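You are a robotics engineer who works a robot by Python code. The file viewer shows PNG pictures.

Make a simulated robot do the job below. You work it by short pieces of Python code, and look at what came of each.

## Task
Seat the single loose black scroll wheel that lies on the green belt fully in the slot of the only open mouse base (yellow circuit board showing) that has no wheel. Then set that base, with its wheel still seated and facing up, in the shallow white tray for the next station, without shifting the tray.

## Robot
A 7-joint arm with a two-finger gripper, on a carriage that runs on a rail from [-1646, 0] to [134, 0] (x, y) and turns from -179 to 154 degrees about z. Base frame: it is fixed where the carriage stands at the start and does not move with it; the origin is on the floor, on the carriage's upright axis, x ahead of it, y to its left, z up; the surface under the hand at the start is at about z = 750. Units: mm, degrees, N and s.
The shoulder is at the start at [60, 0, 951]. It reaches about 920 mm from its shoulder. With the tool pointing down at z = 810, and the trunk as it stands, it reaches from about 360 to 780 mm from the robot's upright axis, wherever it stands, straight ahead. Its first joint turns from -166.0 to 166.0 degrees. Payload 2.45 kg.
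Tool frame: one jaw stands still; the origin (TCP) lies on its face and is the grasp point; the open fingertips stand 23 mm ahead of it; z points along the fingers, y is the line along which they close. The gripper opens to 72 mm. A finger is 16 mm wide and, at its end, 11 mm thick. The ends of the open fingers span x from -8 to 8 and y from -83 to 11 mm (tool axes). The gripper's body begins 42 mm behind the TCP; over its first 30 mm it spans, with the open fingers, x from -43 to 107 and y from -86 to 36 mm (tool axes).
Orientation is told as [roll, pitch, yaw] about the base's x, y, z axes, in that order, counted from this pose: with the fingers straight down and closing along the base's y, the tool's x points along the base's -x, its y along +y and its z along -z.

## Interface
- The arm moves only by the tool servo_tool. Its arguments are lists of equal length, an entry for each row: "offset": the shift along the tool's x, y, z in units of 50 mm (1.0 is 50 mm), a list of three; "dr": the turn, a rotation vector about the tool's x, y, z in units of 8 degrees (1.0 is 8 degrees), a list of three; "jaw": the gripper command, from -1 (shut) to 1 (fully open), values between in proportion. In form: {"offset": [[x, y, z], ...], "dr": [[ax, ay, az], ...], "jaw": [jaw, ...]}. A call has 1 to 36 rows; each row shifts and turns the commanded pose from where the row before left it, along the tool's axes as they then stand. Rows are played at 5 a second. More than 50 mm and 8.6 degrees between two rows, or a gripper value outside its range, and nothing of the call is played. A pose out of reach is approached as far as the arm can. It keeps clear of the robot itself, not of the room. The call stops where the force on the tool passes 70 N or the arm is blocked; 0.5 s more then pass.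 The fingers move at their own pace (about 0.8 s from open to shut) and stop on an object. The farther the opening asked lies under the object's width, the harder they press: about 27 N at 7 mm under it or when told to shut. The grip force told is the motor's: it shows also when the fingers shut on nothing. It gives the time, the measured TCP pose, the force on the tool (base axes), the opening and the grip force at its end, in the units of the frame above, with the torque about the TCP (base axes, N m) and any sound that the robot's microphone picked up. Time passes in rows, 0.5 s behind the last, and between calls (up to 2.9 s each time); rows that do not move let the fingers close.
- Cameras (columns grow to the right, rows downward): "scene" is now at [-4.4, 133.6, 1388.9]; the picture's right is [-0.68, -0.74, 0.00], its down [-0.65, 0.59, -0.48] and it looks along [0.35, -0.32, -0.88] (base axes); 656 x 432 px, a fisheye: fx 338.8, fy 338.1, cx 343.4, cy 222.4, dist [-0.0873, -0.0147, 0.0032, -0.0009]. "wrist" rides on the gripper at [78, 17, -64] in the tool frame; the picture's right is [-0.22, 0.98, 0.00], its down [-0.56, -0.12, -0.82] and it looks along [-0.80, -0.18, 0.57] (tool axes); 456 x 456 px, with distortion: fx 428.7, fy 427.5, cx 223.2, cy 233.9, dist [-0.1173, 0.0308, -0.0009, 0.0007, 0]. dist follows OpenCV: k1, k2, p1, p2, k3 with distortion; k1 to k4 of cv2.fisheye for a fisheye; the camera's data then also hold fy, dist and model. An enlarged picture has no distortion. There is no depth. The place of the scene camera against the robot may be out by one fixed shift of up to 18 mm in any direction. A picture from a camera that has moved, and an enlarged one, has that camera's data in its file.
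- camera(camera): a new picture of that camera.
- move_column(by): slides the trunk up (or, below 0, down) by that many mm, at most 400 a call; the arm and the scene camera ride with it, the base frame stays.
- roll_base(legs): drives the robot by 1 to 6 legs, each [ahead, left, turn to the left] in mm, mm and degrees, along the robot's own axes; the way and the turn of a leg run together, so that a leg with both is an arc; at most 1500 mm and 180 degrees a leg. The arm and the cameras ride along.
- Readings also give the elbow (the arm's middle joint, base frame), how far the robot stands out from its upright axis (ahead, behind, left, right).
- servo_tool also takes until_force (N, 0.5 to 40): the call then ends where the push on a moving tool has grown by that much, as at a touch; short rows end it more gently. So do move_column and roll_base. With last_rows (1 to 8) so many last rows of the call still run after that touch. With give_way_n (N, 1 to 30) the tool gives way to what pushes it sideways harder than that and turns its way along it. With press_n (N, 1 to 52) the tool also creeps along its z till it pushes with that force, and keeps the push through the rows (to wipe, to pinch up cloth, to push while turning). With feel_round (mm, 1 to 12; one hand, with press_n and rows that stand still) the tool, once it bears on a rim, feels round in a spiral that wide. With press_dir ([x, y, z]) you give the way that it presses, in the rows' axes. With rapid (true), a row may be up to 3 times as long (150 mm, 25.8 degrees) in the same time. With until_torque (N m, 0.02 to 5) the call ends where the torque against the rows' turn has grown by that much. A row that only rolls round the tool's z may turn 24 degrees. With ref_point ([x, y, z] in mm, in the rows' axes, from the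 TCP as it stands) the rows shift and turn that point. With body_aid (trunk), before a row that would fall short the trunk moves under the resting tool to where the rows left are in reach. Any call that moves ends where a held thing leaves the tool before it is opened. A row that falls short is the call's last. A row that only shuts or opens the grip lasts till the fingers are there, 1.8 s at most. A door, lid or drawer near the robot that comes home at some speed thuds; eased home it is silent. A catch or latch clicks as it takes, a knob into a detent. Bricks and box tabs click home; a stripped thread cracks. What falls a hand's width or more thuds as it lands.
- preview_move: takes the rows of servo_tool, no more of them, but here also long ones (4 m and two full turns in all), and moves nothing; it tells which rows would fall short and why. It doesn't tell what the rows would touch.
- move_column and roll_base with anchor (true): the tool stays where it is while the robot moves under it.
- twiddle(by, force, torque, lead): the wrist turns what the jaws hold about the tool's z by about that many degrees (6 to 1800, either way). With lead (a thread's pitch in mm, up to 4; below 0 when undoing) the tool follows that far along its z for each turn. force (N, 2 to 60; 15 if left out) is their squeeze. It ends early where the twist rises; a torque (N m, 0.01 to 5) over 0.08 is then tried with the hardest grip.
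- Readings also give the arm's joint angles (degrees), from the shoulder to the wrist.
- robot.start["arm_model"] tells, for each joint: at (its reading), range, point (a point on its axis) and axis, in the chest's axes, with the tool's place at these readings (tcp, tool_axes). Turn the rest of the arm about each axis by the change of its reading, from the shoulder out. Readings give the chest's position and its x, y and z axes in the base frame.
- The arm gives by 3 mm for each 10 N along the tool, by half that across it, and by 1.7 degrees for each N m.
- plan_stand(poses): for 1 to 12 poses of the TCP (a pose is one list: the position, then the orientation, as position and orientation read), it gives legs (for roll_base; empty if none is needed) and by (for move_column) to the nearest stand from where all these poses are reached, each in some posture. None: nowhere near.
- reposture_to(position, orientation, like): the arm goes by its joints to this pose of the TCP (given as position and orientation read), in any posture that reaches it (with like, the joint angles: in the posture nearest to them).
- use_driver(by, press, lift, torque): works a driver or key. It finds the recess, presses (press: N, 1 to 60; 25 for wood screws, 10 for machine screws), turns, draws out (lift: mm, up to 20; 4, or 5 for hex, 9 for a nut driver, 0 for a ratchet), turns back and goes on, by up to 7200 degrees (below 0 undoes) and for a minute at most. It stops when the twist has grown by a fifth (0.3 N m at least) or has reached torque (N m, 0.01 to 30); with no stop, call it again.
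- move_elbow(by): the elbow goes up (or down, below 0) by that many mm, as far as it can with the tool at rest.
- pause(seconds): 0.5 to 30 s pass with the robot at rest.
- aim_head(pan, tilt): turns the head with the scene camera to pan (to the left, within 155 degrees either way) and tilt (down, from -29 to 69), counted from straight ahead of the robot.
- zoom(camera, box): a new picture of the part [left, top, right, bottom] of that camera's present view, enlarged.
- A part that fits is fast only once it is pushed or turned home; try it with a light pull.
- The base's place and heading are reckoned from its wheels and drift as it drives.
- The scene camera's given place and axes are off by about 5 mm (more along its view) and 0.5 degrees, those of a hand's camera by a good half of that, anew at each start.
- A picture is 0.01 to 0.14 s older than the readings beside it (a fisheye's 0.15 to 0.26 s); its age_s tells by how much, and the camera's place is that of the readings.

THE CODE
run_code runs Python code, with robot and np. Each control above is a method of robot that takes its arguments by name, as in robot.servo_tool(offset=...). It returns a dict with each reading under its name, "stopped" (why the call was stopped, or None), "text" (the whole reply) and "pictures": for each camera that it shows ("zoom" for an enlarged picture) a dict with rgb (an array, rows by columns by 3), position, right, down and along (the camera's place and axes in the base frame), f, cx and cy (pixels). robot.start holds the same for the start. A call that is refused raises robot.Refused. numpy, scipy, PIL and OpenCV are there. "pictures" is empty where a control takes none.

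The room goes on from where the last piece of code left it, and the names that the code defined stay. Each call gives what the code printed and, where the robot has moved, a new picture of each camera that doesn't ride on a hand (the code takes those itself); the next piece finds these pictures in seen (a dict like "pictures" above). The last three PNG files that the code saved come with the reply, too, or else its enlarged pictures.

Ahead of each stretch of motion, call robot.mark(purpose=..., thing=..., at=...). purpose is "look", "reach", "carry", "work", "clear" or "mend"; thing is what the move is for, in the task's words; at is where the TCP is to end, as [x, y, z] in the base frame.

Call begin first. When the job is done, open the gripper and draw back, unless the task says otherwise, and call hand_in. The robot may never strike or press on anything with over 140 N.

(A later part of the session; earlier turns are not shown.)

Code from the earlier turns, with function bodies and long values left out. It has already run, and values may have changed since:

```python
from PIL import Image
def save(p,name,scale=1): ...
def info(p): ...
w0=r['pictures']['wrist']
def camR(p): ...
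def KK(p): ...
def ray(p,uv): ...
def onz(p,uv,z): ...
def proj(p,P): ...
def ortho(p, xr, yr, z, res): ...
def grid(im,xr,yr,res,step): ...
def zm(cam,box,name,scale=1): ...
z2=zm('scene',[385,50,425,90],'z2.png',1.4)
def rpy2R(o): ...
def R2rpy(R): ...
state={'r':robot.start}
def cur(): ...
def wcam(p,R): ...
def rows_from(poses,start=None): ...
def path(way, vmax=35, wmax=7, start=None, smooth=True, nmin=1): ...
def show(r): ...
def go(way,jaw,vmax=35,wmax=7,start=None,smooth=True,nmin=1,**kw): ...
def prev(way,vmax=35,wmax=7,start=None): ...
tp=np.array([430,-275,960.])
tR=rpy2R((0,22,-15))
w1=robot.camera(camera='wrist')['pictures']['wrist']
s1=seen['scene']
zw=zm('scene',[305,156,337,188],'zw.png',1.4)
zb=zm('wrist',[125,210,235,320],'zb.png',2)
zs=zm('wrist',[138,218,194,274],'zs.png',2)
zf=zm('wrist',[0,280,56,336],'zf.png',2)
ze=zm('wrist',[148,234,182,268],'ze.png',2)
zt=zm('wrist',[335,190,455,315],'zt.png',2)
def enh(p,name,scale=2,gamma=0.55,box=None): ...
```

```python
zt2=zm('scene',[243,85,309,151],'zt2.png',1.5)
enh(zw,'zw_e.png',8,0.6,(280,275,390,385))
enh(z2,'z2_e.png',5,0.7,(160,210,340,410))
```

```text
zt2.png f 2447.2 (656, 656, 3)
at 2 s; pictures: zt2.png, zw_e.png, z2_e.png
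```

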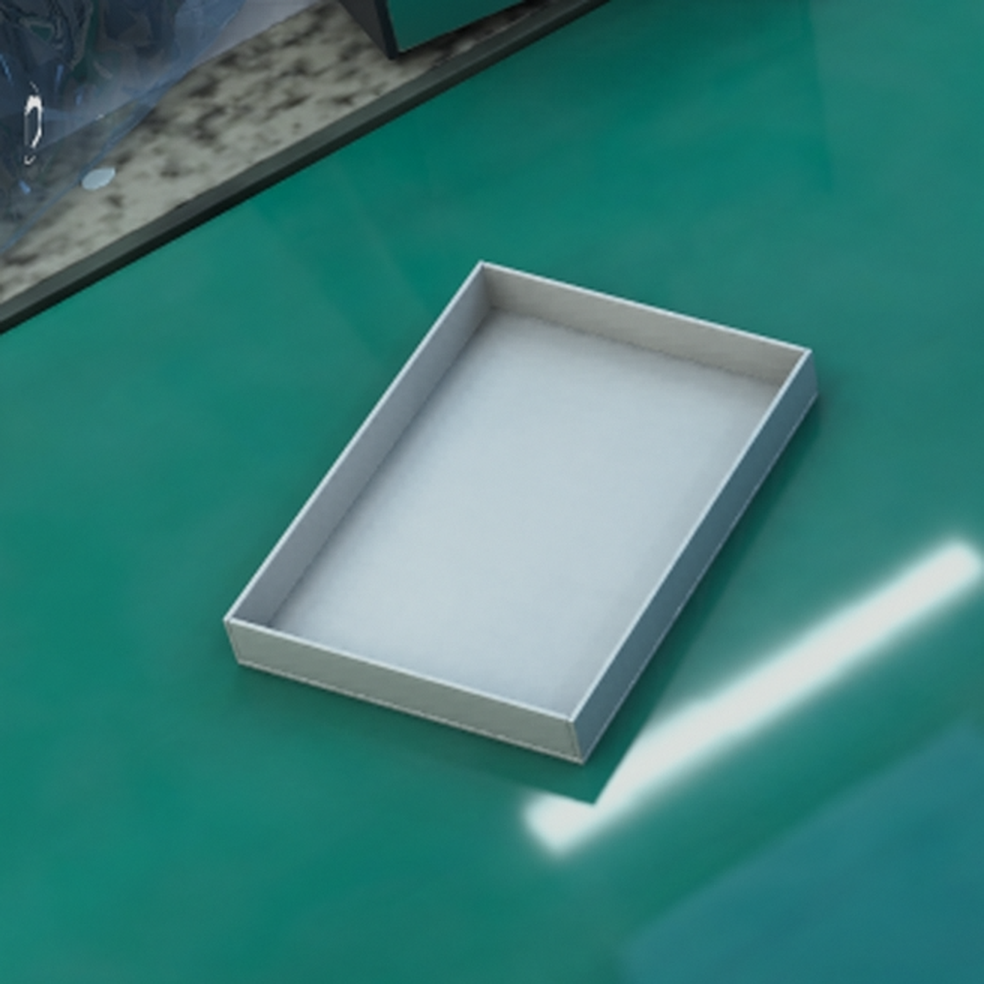

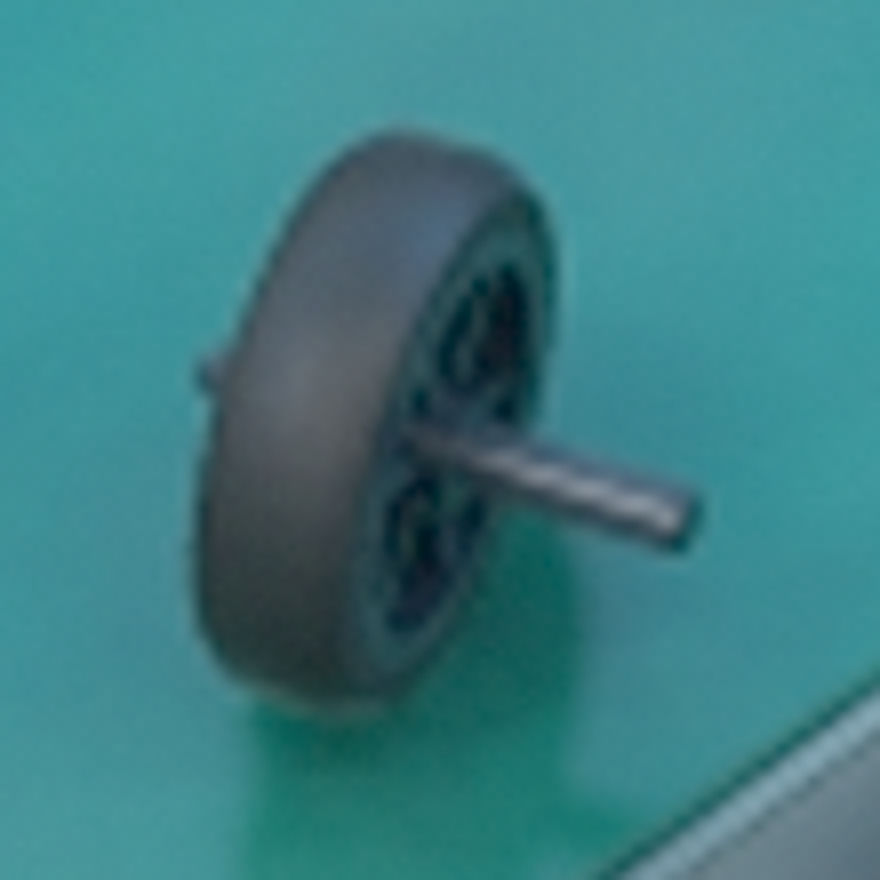

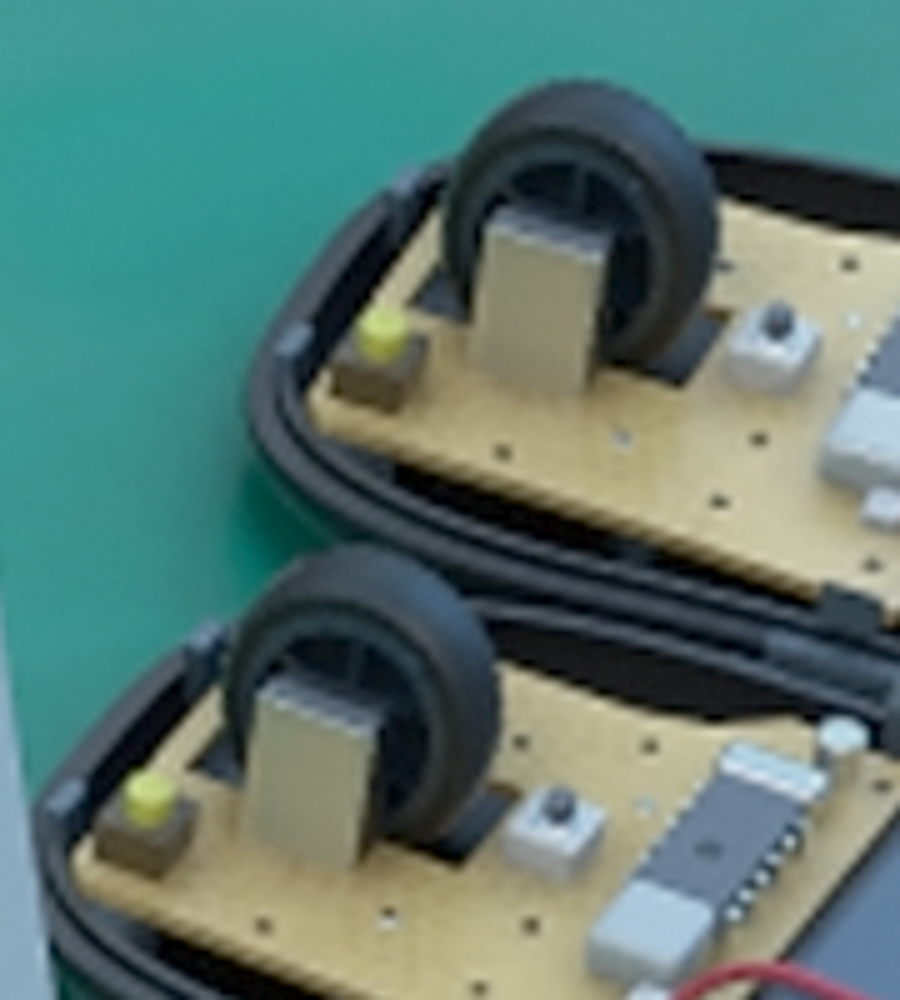

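```python
def U(uv,s): return (np.array(uv,float)+0.5)/s-0.5
def tri(obs):
    A=np.zeros((3,3));b=np.zeros(3); L=[]
    for p,uv in obs:
        d=ray(p,uv)[0]; M=np.eye(3)-np.outer(d,d); A+=M; b+=M@p['position']; L.append((M,p['position']))
    X=np.linalg.solve(A,b); return X,[round(float(np.linalg.norm(M@(X-o))),2) for M,o in L]
np.set_printoptions(precision=2,suppress=True)
print(tri([(w0,U((33,88),2)),(zt,U((80,484),2))]))
print(tri([(w0,U((188,208),2)),(zt,U((607,865),2))]))
def height(p,uvb,uvt,zb):
    B=onz(p,uvb,zb); d=ray(p,uvt)[0]; o=p['position']
    t=np.dot(B[:2]-o[:2],d[:2])/np.dot(d[:2],d[:2]); X=o+t*d
    return B,X
print(height(zt,U((63,414),2),U((80,484),2),750))
print(height(zt2,U((583,765),1.5),U((573,720),1.5),750))
for z in (767,):
    print(onz(zt2,U([(811,349),(481,260),(224,621),(573,720)],1.5),z))
    print(onz(w0,U([(33,88),(188,208),(377,51)],2),z))
    print(onz(zt,U([(80,484),(607,865)],2),z))
# finished base yellow button: wrist vs scene
print(tri([(zf,U((388,458),2)),(z2,U((148,789),5)+[160,210])]))
# wheel
Wc=lambda uv:U(uv,8)+[280,275]
for n,uv in dict(tip=(690,520),root=(425,440),stub=(200,370),cen=(375,418)).items(): print(n,onz(zw,Wc(uv),762.5))
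print(np.linalg.norm(onz(zw,Wc((375,418)),762.5)-zw['position'])/zw['f']/8*590)
```

```text
(array([ 607.57, -268.97,  761.07]), [0.98, 0.98])
(array([ 686.97, -228.2 ,  763.27]), [0.98, 0.98])
(array([ 606.53, -269.03,  750.  ]), array([ 606.52, -269.17,  763.88]))
(array([ 552.61, -153.64,  750.  ]), array([ 552.53, -153.79,  764.41]))
[[ 608.06 -268.73  767.  ]
 [ 687.92 -228.5   767.  ]
 [ 629.47 -111.76  767.  ]
 [ 550.22 -152.6   767.  ]]
[[ 603.98 -264.4   767.  ]
 [ 683.41 -225.49  767.  ]
 [ 625.63 -109.69  767.  ]]
[[ 604.11 -268.9   767.  ]
 [ 684.32 -228.78  767.  ]]
(array([ 539.12, -558.87,  777.93]), [1.28, 1.28])
tip [ 371.1  -156.71  762.5 ]
root [ 381.2  -151.54  762.5 ]
stub [ 389.89 -147.2   762.5 ]
cen [ 383.37 -150.79  762.5 ]
23.801591686846656
at 2 s; pictures: none, as the robot has not moved
```

```python
zp=757
S=onz(zs,U([(243,315),(428,224),(697,571),(517,655)],2),zp); print(S)
d1=S[3]-S[0]; d2=S[2]-S[1]; print(np.degrees(np.arctan2(d1[1],d1[0])),np.degrees(np.arctan2(d2[1],d2[0])),np.linalg.norm(d1),np.linalg.norm(d2))
e1=S[1]-S[0]; e2=S[2]-S[3]; print(np.degrees(np.arctan2(e1[1],e1[0])),np.degrees(np.arctan2(e2[1],e2[0])),np.linalg.norm(e1),np.linalg.norm(e2))
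SC=S.mean(0); ub=(d1+d2)/np.linalg.norm(d1+d2); vb=np.array([-ub[1],ub[0],0]); MB=np.stack([ub,vb,[0,0,1]],1)
loc=lambda X:(X-SC)@MB
print(SC,ub,vb)
B,T=height(ze,U((258,281),2),U((188,514),2),zp); print('enc',loc(B),loc(T)); zenc=T[2]
print('enc bottom far',loc(onz(ze,U((437,503),2),zp)))
print('enc top',loc(onz(ze,U([(188,514),(238,580),(298,652),(349,720),(112,541),(62,565),(240,788),(290,763)],2),zenc)))
B,T=height(ze,U((675,117),2),U((620,289),2),zp); print('fork',loc(B),loc(T)); zfk=T[2]
print('fork top',loc(onz(ze,U([(620,289),(555,321),(590,367),(654,334),(724,421),(659,455),(695,501),(760,467)],2),zfk)))
B,T=height(ze,U((675,117),2),U((642,224),2),zp); print('fork floor',loc(T))
def onplane(p,uv,X0,n):
    d=ray(p,uv); o=np.array(p['position']); t=np.dot(X0-o,n)/(d@n); return (o+d*t[:,None]).squeeze()
E0=onz(ze,U((258,281),2),zp)
print('hub',loc(onplane(ze,U([(301,530),(219,390),(395,612),(283,488),(320,570),(268,452),(335,608)],2),E0,vb)))
B,T=height(ze,U((853,58),2),U((838,113),2),zp); print('midswitch',loc(B),loc(T))
B,T=height(zs,U((596,122),2),U((589,157),2),zp); print('switch',loc(B),loc(T))
xr=(505,635);yr=(-450,-330)
o=grid(ortho(zb,xr,yr,757,0.14),xr,yr,0.14,10); Image.fromarray((255*(o/255.)**0.7).astype(np.uint8)).save('o.png')
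```

```text
[[ 529.5  -409.27  757.  ]
 [ 528.52 -397.36  757.  ]
 [ 553.3  -395.5   757.  ]
 [ 554.3  -407.27  757.  ]]
4.6169913947572025 4.295299935255281 24.884633429717393 24.84448094825251
94.66886257774522 94.86604586914892 11.957035195474903 11.817651469299603
[ 541.4  -402.35  757.  ] [1.   0.08 0.  ] [-0.08  1.    0.  ]
enc [-4.53 -6.67  0.  ] [-4.19 -6.4  12.36]
enc bottom far [ 5.37 -6.65  0.  ]
enc top [[ -4.19  -6.4   12.36]
 [ -1.38  -6.51  12.36]
 [  1.8   -6.48  12.36]
 [  4.73  -6.61  12.36]
 [ -4.46  -9.16  12.36]
 [ -4.45 -11.13  12.36]
 [  5.31 -11.31  12.36]
 [  5.25  -9.29  12.36]]
fork [-3.43  8.94  0.  ] [-3.43  8.94  9.45]
fork top [[-3.43  8.94  9.45]
 [-3.39  6.43  9.45]
 [-1.44  6.4   9.45]
 [-1.53  8.9   9.45]
 [ 2.23  8.95  9.45]
 [ 2.35  6.38  9.45]
 [ 4.34  6.38  9.45]
 [ 4.22  8.95  9.45]]
fork floor [-3.4   8.96  5.91]
hub [[ 0.46 -6.67  7.4 ]
 [-4.5  -6.67  5.95]
 [ 5.17 -6.67  6.13]
 [-0.78 -6.67  6.66]
 [ 1.72 -6.67  8.02]
 [-1.83 -6.67  6.01]
 [ 2.79 -6.67  8.75]]
midswitch [-2.62 15.24  0.  ] [-2.59 15.27  3.05]
switch [-13.46  17.27   0.  ] [-13.29  17.41   3.16]
at 2 s; pictures: o.png
```

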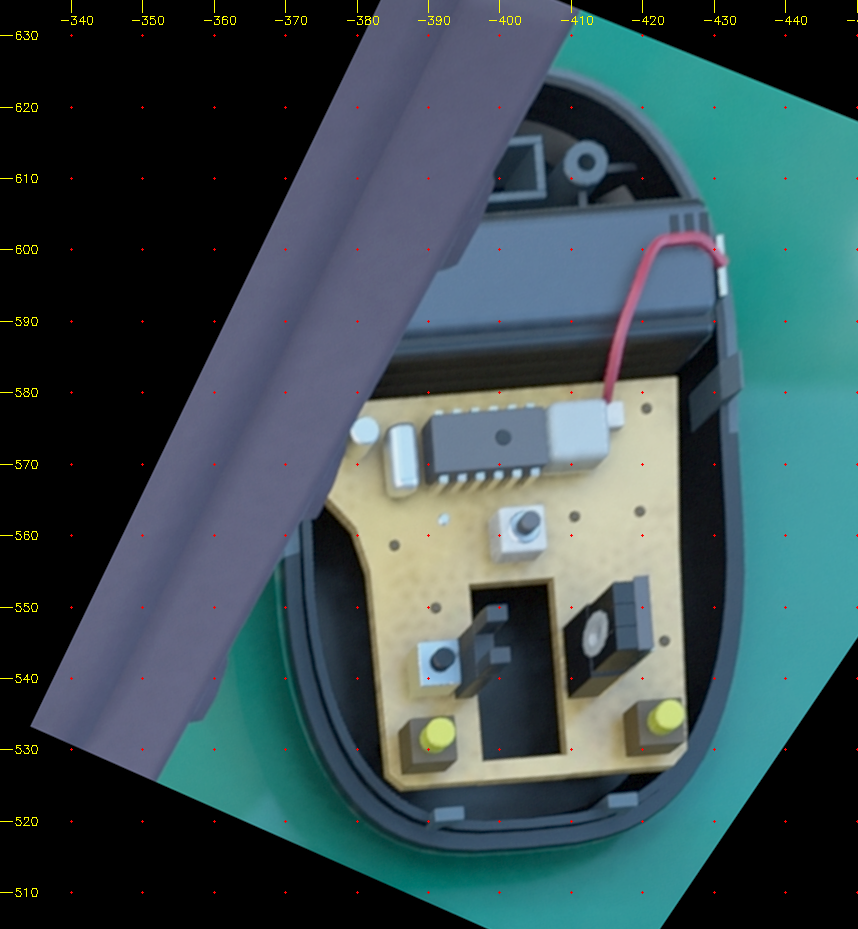

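```python
W=np.array([382.5,-150.5,762.]); Rw=rpy2R((0,0,116.8))
hp=W-Rw@np.array([-15,-10,70.]); print(hp)
r=prev([(hp,Rw)],wmax=8)
Rb=rpy2R((0,0,4.6)); Rt=rpy2R((0,0,-63.6))
seq=[(hp,Rw),(W-Rw@np.array([4.5,-4,29.5]),Rw),(W+[0,0,90],Rw),(np.array([545,-398,830.]),Rb),(np.array([545,-398,793.]),Rb),(np.array([565,-370,776.]),Rb),(np.array([565,-370,830.]),Rb),(np.array([645,-176,830.]),Rt),(np.array([645,-176,777.]),Rt)]
off,dr=rows_from(seq); print(robot.preview_move(offset=off,dr=dr,jaw=[0.]*len(off))['text'])
p,R=cur()
print(proj(w1,[p+R@np.array(q) for q in [(8,0,23),(8,11,23),(-8,0,23),(8,0,0),(8,-72,23),(0,0,0)]])*2)
print(R.T@(w1['position']-p))
zfg=zm('wrist',[185,105,285,205],'zfg.png',2); enh(zfg,'zfg.png',2,0.7)
```

```text
[ 380.34 -168.4   832.  ]
19 every row is in reach
every row is in reach
[[428.84 226.67]
 [513.38 211.86]
 [454.86 313.31]
 [426.32 358.88]
 [-41.71 319.02]
 [442.05 402.9 ]]
[ 77.5   17.74 -65.21]
zfg.png f 1918.9 (456, 456, 3)
at 2 s; pictures: scene, zfg.png
```

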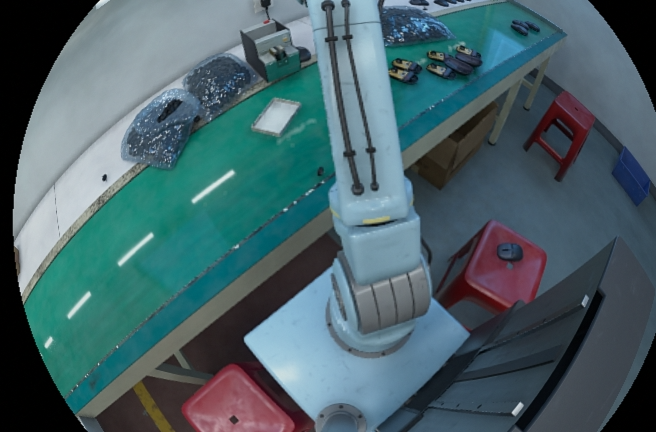

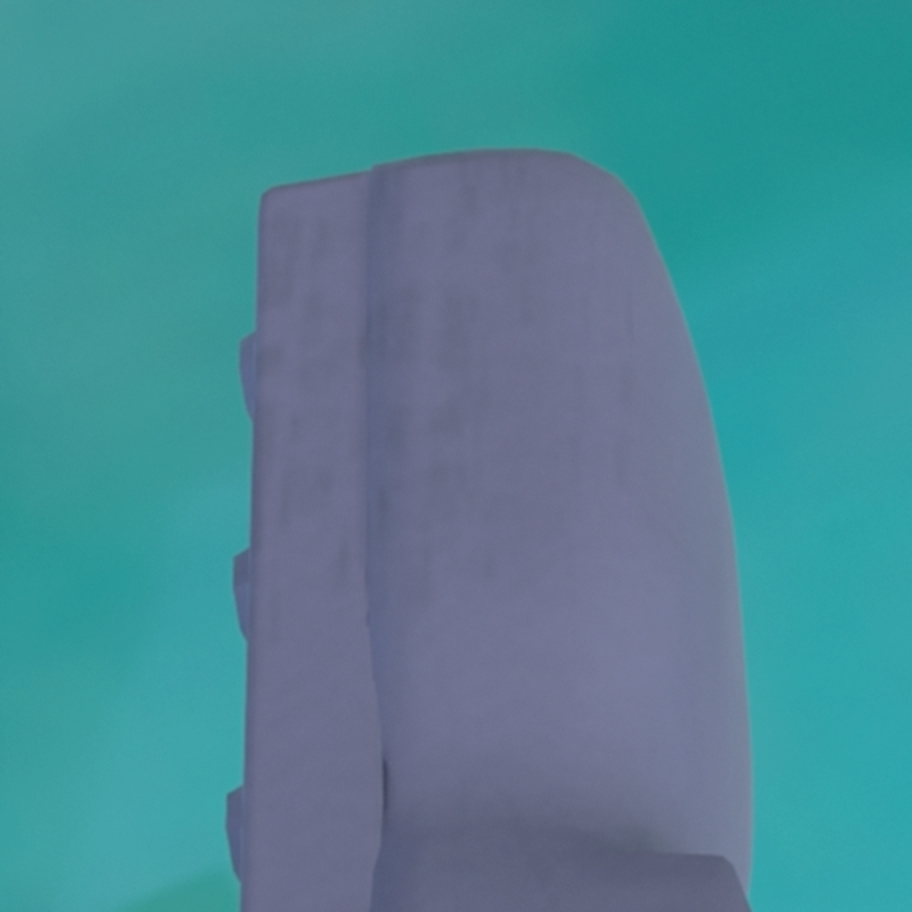

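```python
def orth(M): u,_,vt=np.linalg.svd(M); return u@vt
Rs0=orth(np.array(robot.start['arm_model']['tool_axes']).T)
CAM_R=orth(Rs0.T@camR(w0)); CAM_T=np.array([77.5,17.2,-64.1])
def toolof(c):
    R=orth(camR(c))@CAM_R.T; return c['position']-R@CAM_T,R
for c in (w0,w1): p,R=toolof(c); print(p,R2rpy(R))
J=lambda mm:-1+2*mm/72
robot.mark(purpose="reach",thing="loose black scroll wheel",at=(W-Rw@np.array([4.5,-4,29.5])).tolist())
st=toolof(w1)
r=go([(hp,Rw)],(1.0,J(24)),wmax=8,start=st)
w2=robot.camera(camera='wrist')['pictures']['wrist']; save(w2,'w2.png',2)
p,R=toolof(w2); print(p,R2rpy(R),hp)
uv=proj(w2,W)[0]; print(uv)
zw2=zm('wrist',[uv[0]-55,uv[1]-55,uv[0]+55,uv[1]+55],'zw2.png',2); enh(zw2,'zw2.png',2,0.6)
```

```text
[ 525.21  -57.4  1052.81] [ 0.   -0.01  0.  ]
[ 428.51 -273.42  960.53] [ -0.19  21.83 -14.94]
t: 6.9
position: [382.1, -167.7, 833.0]
orientation: [-0.2, -0.3, 116.7]
ft_force: [0.2, -0.1, -0.2]
torque: [0.01, 0.01, 0.02]
finger_gap: 23.2
grip_force: 0.1
joint angles: [45.9, 26.9, 22.1, 133.0, -31.3, 27.7, -127.3]
elbow: [220.3, -141.8, 1294.4]
joints allow a turn about the tool's z of: [360.0, -70.0]
trunk travel left (down, up): [-434.0, 156.0]
robot x, y, heading: [-0.8, 1.2, -0.0]
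stands out: [461.0, 1856.0, 221.0, 274.0]
chest position: [0.1, 1.1, 950.9]
chest axes: [[1.0, 0.0, 0.0], [0.0, 1.0, 0.0], [0.0, 0.0, 1.0]]
head pan, tilt: [-42.6, 61.3]
[ 382.12 -168.68  832.51] [ -0.24  -0.25 116.73] [ 380.34 -168.4   832.  ]
[210.28  85.69]
zw2.png f 1690.5 (456, 456, 3)
at 7 s; pictures: scene, w2.png, zw2.png
```

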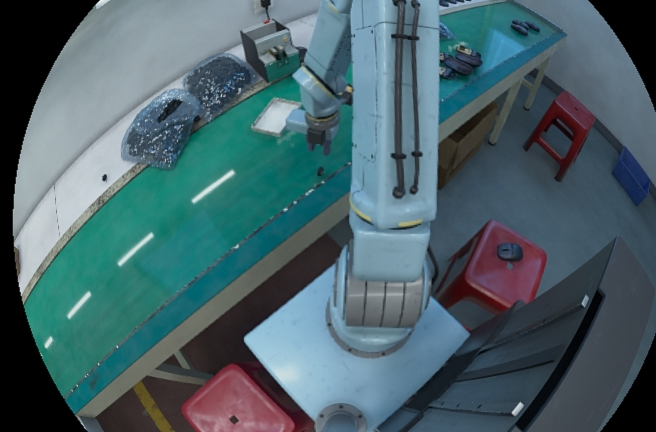

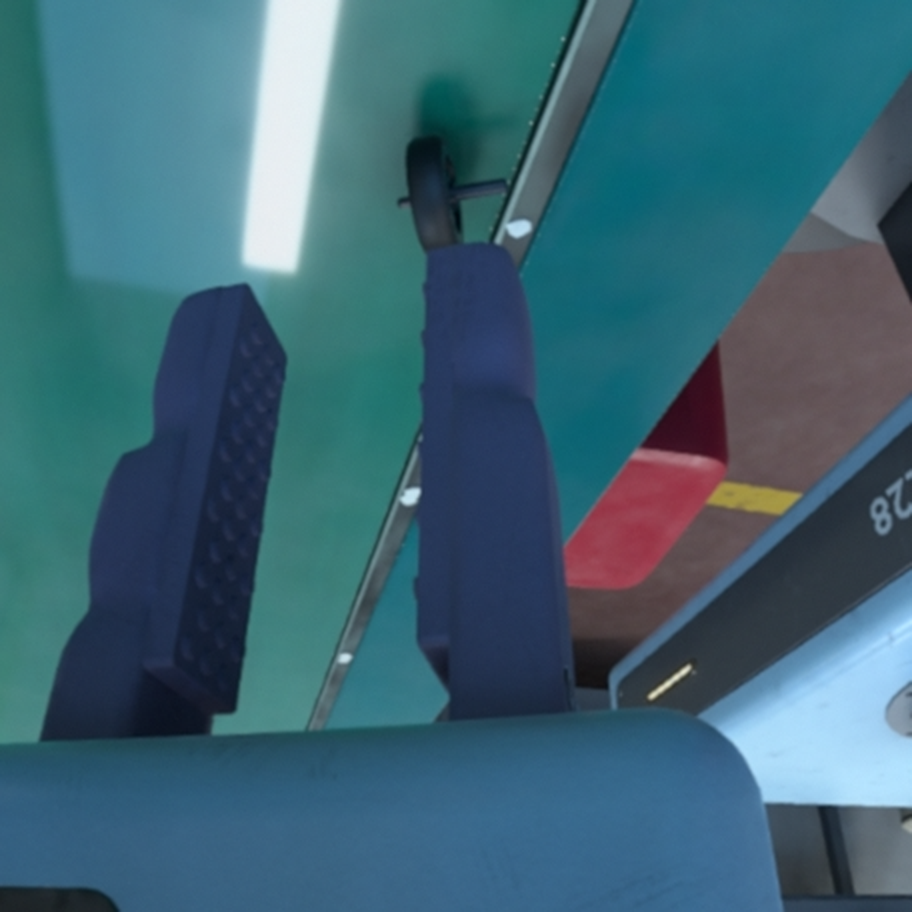

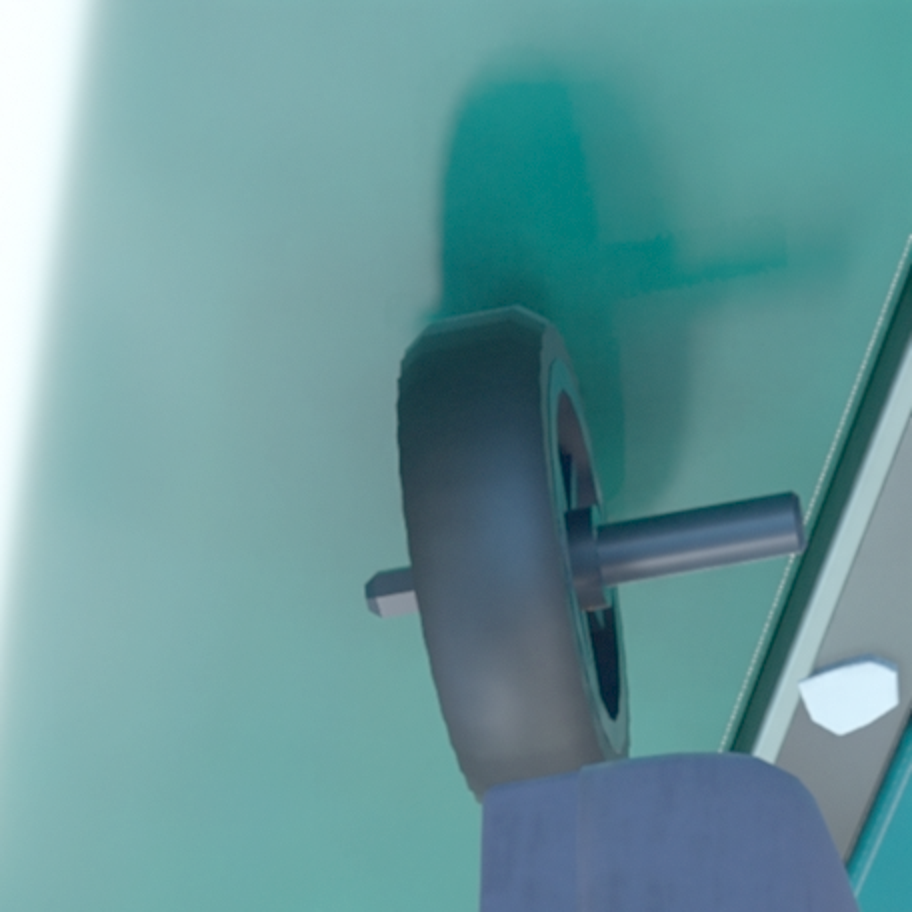

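```python
zw3=zm('wrist',[190,62,262,134],'zw3.png',2); enh(zw3,'zw3.png',2,0.6)
zsw=zm('scene',[296,130,346,180],'zsw.png',1.5); enh(zsw,'zsw.png',3,0.7,(160,170,460,520))
zmf=zm('wrist',[95,130,167,202],'zmf.png',2); enh(zmf,'zmf.png',2,0.6)
print(toolof(zw3)[0],R2rpy(toolof(zw3)[1]))
```

```text
zw3.png f 2610.9 (456, 456, 3)
zsw.png f 2447.2 (656, 656, 3)
zmf.png f 2639.1 (456, 456, 3)
[ 382.12 -168.68  832.51] [ -0.24  -0.25 116.73]
at 7 s; pictures: zw3.png, zsw.png, zmf.png
```

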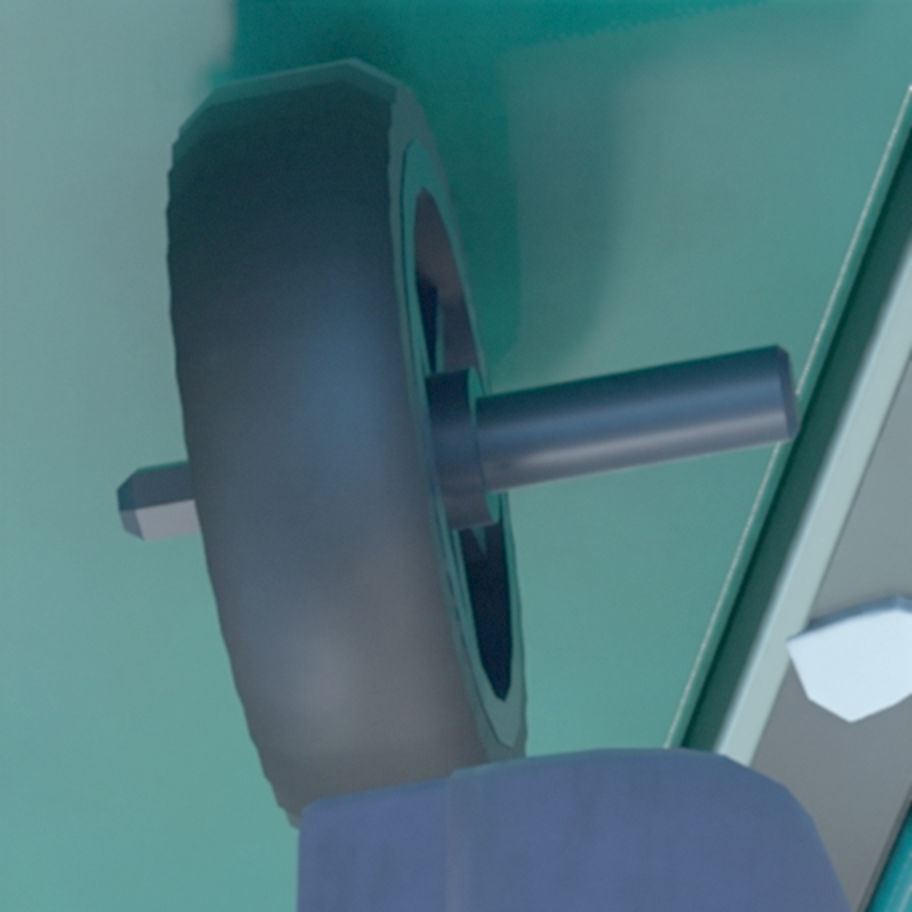

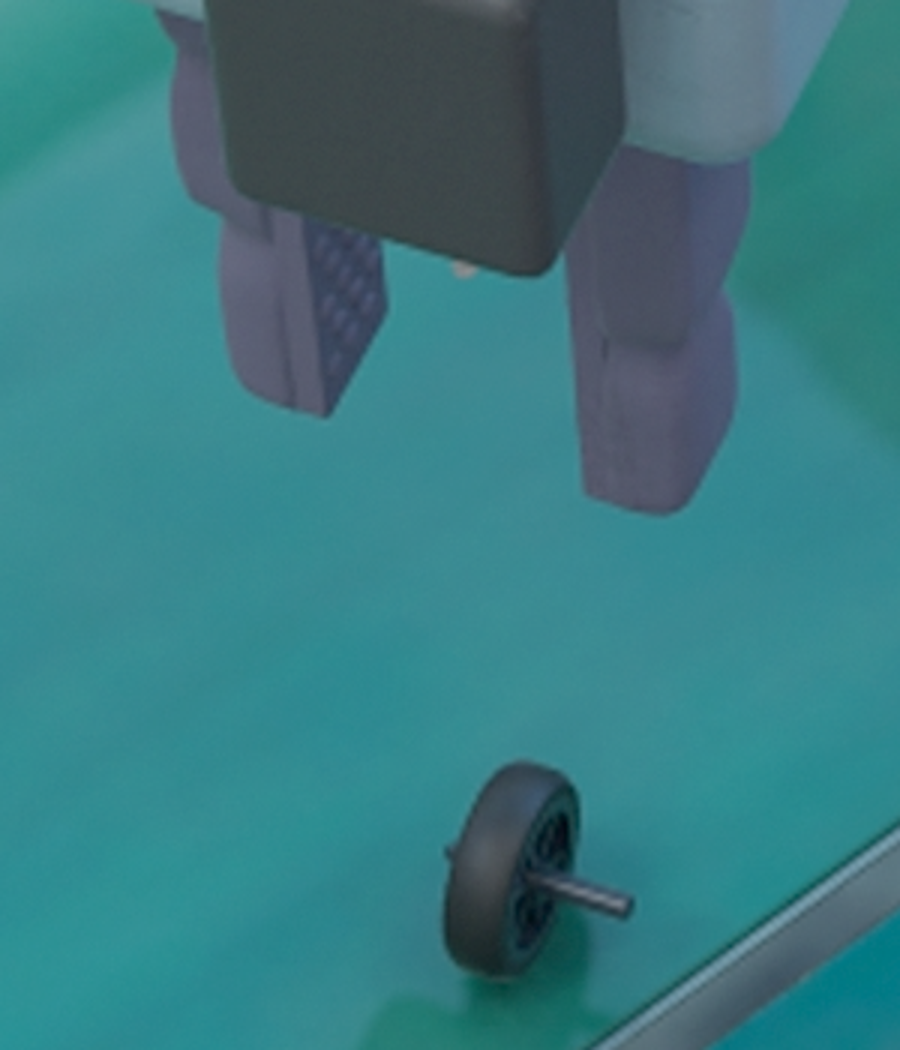

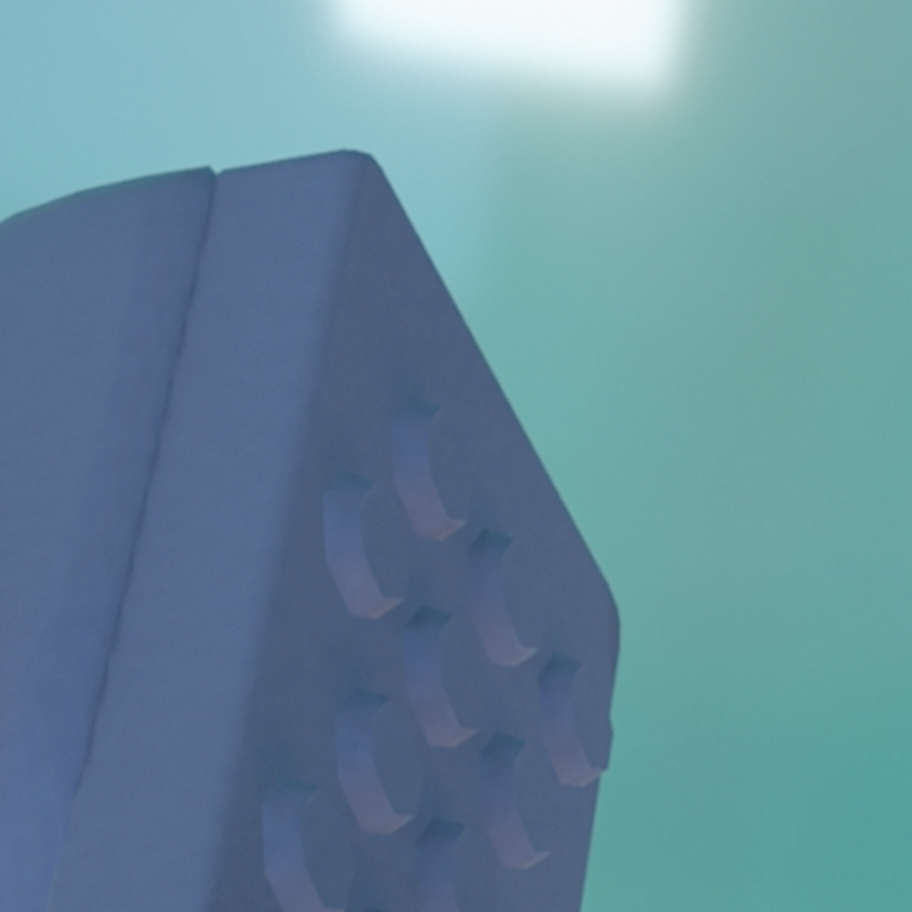

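```python
p,R=toolof(zw3); T=lambda X:(X-p)@R
Sx=lambda uv:U(uv,3)+[160,170]
zt_=(p+R@[0,0,23])[2]
print('scene pads on z=23',T(onz(zsw,Sx([(587,497),(328,418),(388,312)]),zt_)))
print('wrist pads on z=23',T(onplane(zw3,U((301,808),2),p+R@[0,0,23],R[:,2])),T(onplane(zmf,U([(370,152),(620,605)],2),p+R@[0,0,23],R[:,2])))
for nm,o in dict(mvplus=[(zmf,U((370,152),2)),(zsw,Sx((388,312)))],mvminus=[(zmf,U((620,605),2)),(zsw,Sx((328,418)))],tip=[(zw3,U((793,393),2)),(zsw,Sx((630,908)))]).items():
    X,e=tri(o); print(nm,X,T(X),e)
for zc in (761,762,763):
    P=onz(zw3,U([(793,393),(484,444),(120,506),(785,346),(795,440),(478,398),(488,492),(409,140),(516,745)],2),zc)
    print(zc,T(P[:3]),P[:3]); d=P[0]-P[2]; print(np.degrees(np.arctan2(d[1],d[0])),np.linalg.norm(d),np.linalg.norm(P[1]-P[2]))
```

```text
scene pads on z=23 [[ -1.5   -3.47  23.02]
 [ -1.29 -32.07  23.14]
 [ 13.83 -31.86  23.07]]
wrist pads on z=23 [ 4.97 -1.44 23.  ] [[  5.1  -26.52  23.  ]
 [ -9.8  -26.52  23.  ]]
mvplus [ 410.02 -164.22  814.78] [  8.64 -26.85  17.81] [2.63, 2.63]
mvminus [ 403.68 -150.99  814.4 ] [ -6.02 -27.14  18.25] [2.69, 2.69]
tip [ 367.81 -154.75  767.13] [-18.59   6.79  65.43] [0.41, 0.41]
761 [[-23.01   6.72  71.59]
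 [-22.78  -2.92  71.62]
 [-22.57 -14.53  71.67]] [[ 365.89 -150.73  761.  ]
 [ 374.6  -146.6   761.  ]
 [ 385.07 -141.57  761.  ]]
-154.458199119729 21.251571234329614 11.613250798308805
762 [[-22.27   6.8   70.58]
 [-22.04  -2.77  70.62]
 [-21.83 -14.29  70.67]] [[ 366.16 -151.43  762.  ]
 [ 374.8  -147.34  762.  ]
 [ 385.19 -142.34  762.  ]]
-154.45819911972916 21.094385056560917 11.527353972877515
763 [[-21.53   6.88  69.58]
 [-21.3   -2.62  69.62]
 [-21.09 -14.06  69.66]] [[ 366.42 -152.14  763.  ]
 [ 375.   -148.07  763.  ]
 [ 385.31 -143.11  763.  ]]
-154.45819911972907 20.93719887879219 11.441457147446263
at 7 s; pictures: none, as the robot has not moved
```

```python
r=robot.camera(camera='scene'); print(r['text'], r.keys())
zsw=zm('scene',[296,130,346,180],'zsw.png',1.5); enh(zsw,'zsw.png',4,0.7,(200,250,430,510)); info(zsw)
enh(w1,'e1.png',20,0.8,(0,185,30,225))
zmf2=zm('wrist',[95,110,235,250],'zmf2.png',2); enh(zmf2,'zmf2.png',2,0.6)
```

```text
taken dict_keys(['stopped', 'text', 'taken', 'pictures'])
zsw.png f 2447.2 (656, 656, 3)
{'position': array([  -4.5,  133.5, 1388.9]), 'right': array([-0.68, -0.74,  0.  ]), 'down': array([-0.65,  0.59, -0.48]), 'along': array([ 0.35, -0.32, -0.88]), 'f': 2447.2, 'cx': 496.2, 'cy': 830.8, 'age_s': 0.211} (656, 656, 3)
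zmf2.png f 1366.2 (456, 456, 3)
at 7 s; pictures: zsw.png, e1.png, zmf2.png
```

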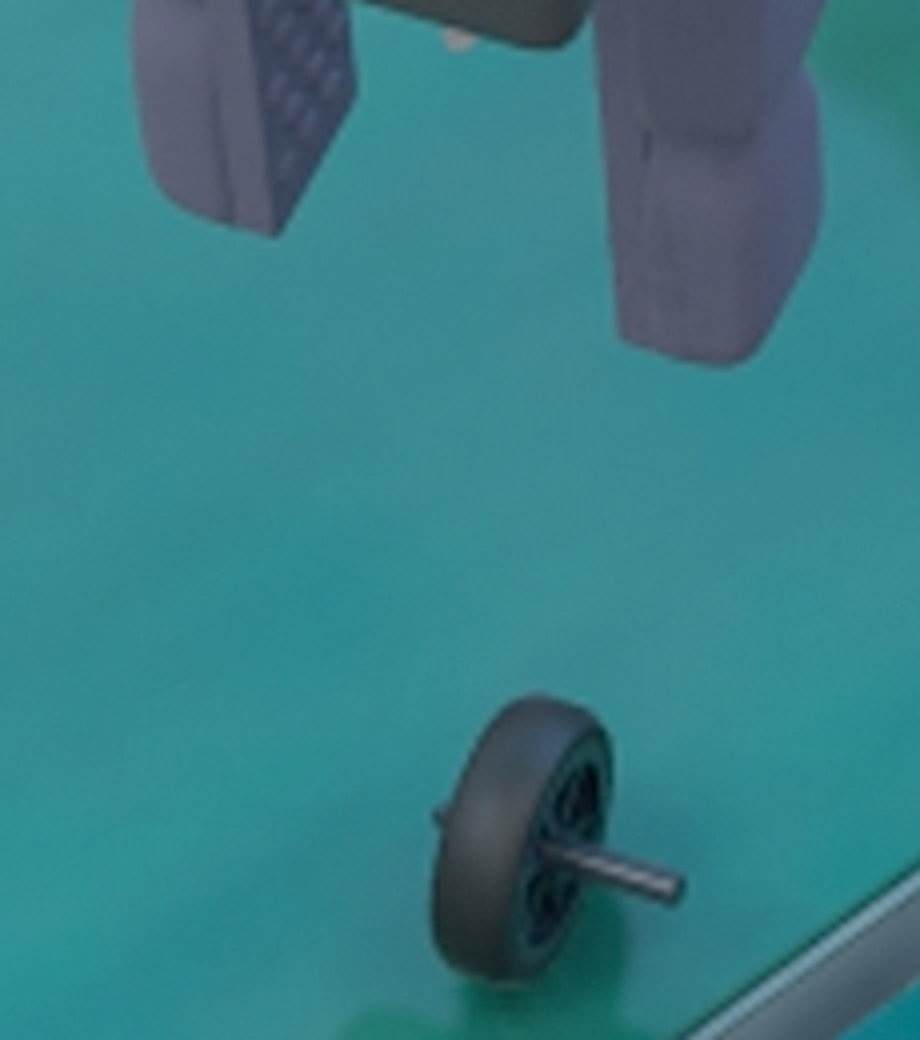

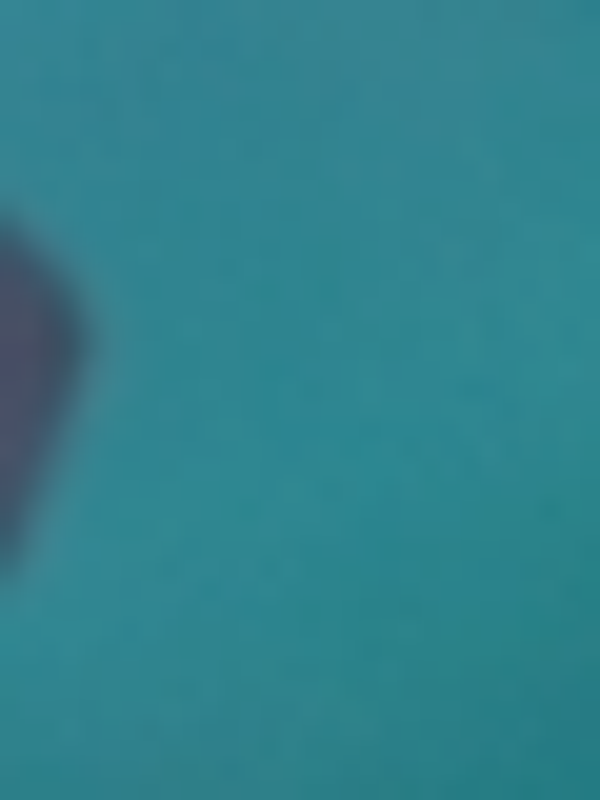

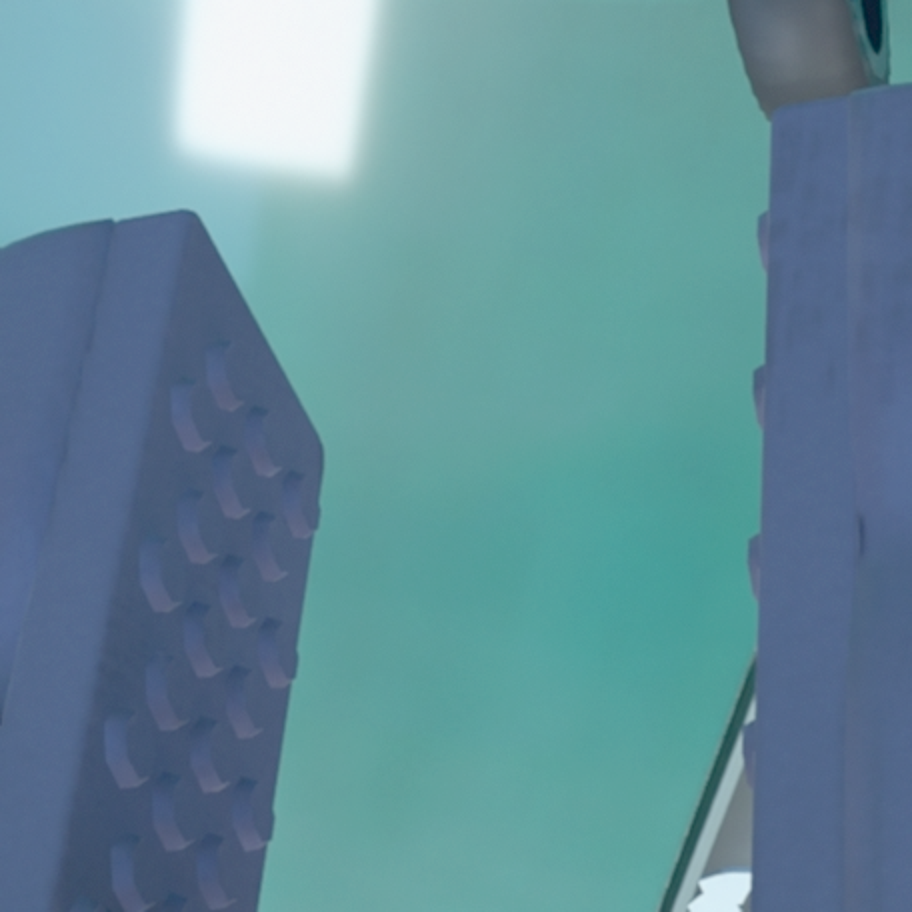

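```python
def tcam(c,dT=np.zeros(3)):
    d=dict(c); d['position']=CAM_T+dT; d['right'],d['down'],d['along']=CAM_R[:,0],CAM_R[:,1],CAM_R[:,2]; return d
print(onz(tcam(w1),(4.3,200.5),23), onz(tcam(zmf),U((622,603),2),23), onz(tcam(zmf2),U([(324,445),(193,208),(772,109)],2),23))
# scene-relative: wheel tip against fixed pad corner
Sx2=lambda uv:U(uv,4)+[200,250]
c=dict(zsw); seenpad=onz(c,Sx2((619,338)),zt_); truepad=p+R@[-7.5,0.7,23]; c['position']=c['position']+(truepad-seenpad); print('scene shift',truepad-seenpad)
cw=dict(zw3); cw['position']=cw['position']+R@[2.4,2.2,0]
X,e=tri([(cw,U((793,393),2)),(c,Sx2((680,888)))]); print(X,T(X),e)
```

```text
[ -9.44 -75.46  23.  ] [ -9.75 -26.45  23.  ] [[ -9.78 -26.55  23.  ]
 [  5.26 -26.55  23.  ]
 [  5.07  -1.42  23.  ]]
scene shift [-6.97  3.57  0.03]
[ 365.05 -153.95  761.12] [-20.51   8.92  71.45] [0.01, 0.01]
at 7 s; pictures: none, as the robot has not moved
```

```python
dT=np.array([2.25,2.3,0.1])
def fix(c):
    p,R=toolof(c); d=dict(c); d['position']=c['position']+R@dT; return d
def go(way,jaw,vmax=35,wmax=7,start=None,smooth=True,nmin=1,hold=0,**kw):
    if start is None: start=toolof(robot.camera(camera='wrist')['pictures']['wrist'])
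    ps=path(way,vmax,wmax,start,smooth,nmin); off,dr=rows_from(ps,start)
    j=[float(jaw)]*len(off) if np.isscalar(jaw) else [float(x) for x in np.interp(np.linspace(0,1,len(off)),np.linspace(0,1,len(jaw)),jaw)]
    off+=[[0,0,0]]*hold; dr+=[[0,0,0]]*hold; j+=[j[-1]]*hold
    r=robot.servo_tool(offset=off,dr=dr,jaw=j,**kw); state['r']=r
    print(len(off),'rows;',' | '.join(l for l in r['text'].split('\n') if not l.startswith(('trunk','robot x','stands','chest','head'))))
    c=robot.camera(camera='wrist')['pictures']['wrist']; p,R=toolof(c); print('tool',p,R2rpy(R),'err',p-way[-1][0],R2rpy(R)-R2rpy(way[-1][1]))
    return r,c
P=onz(fix(zw3),U([(793,393),(462,446),(120,506)],2),761.5); WF=P[1]; print(P,T(P))
Rw=rpy2R((0,0,115.5)); gp=WF-Rw@np.array([3.5,-0.8,29.5]); print(gp)
robot.mark(purpose="reach",thing="loose black scroll wheel",at=gp.tolist())
r,w3=go([(WF-Rw@np.array([3.0,-1.8,39.]),Rw)],J(24),vmax=14,hold=1)
save(w3,'w3.png',2)
uv=proj(fix(w3),WF)[0]
zw4=zm('wrist',[uv[0]-60,max(0,uv[1]-60),uv[0]+60,max(0,uv[1]-60)+120],'zw4.png',2); enh(zw4,'zw4.png',2,0.6)
zsw=zm('scene',[300,145,342,187],'zsw.png',1.5); enh(zsw,'zsw.png',4,0.7,(215,215,440,440))
```

```text
[[ 365.01 -154.21  761.5 ]
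 [ 374.32 -149.86  761.5 ]
 [ 384.1  -145.09  761.5 ]] [[-20.3    9.07  71.06]
 [-20.    -1.2   71.11]
 [-19.87 -12.08  71.15]]
[ 372.09 -147.05  791.  ]
6 rows; t: 8.2 | position: [370.7, -147.3, 801.0] | orientation: [0.4, -0.1, 115.4] | ft_force: [-0.3, -0.3, 0.4] | torque: [0.02, -0.01, -0.03] | finger_gap: 23.2 | grip_force: 0.0 | joint angles: [38.0, 29.7, 15.4, 137.1, -33.5, 18.9, -116.9] | elbow: [249.4, -132.8, 1288.0] | joints allow a turn about the tool's z of: [360.0, -80.0]
tool [ 372.43 -147.44  801.35] [  0.29  -0.03 115.45] err [1.02 0.49 0.85] [ 0.29 -0.03 -0.05]
zw4.png f 1559.9 (456, 456, 3)
zsw.png f 2447.2 (656, 656, 3)
at 8 s; pictures: scene, w3.png, zw4.png, zsw.png
```

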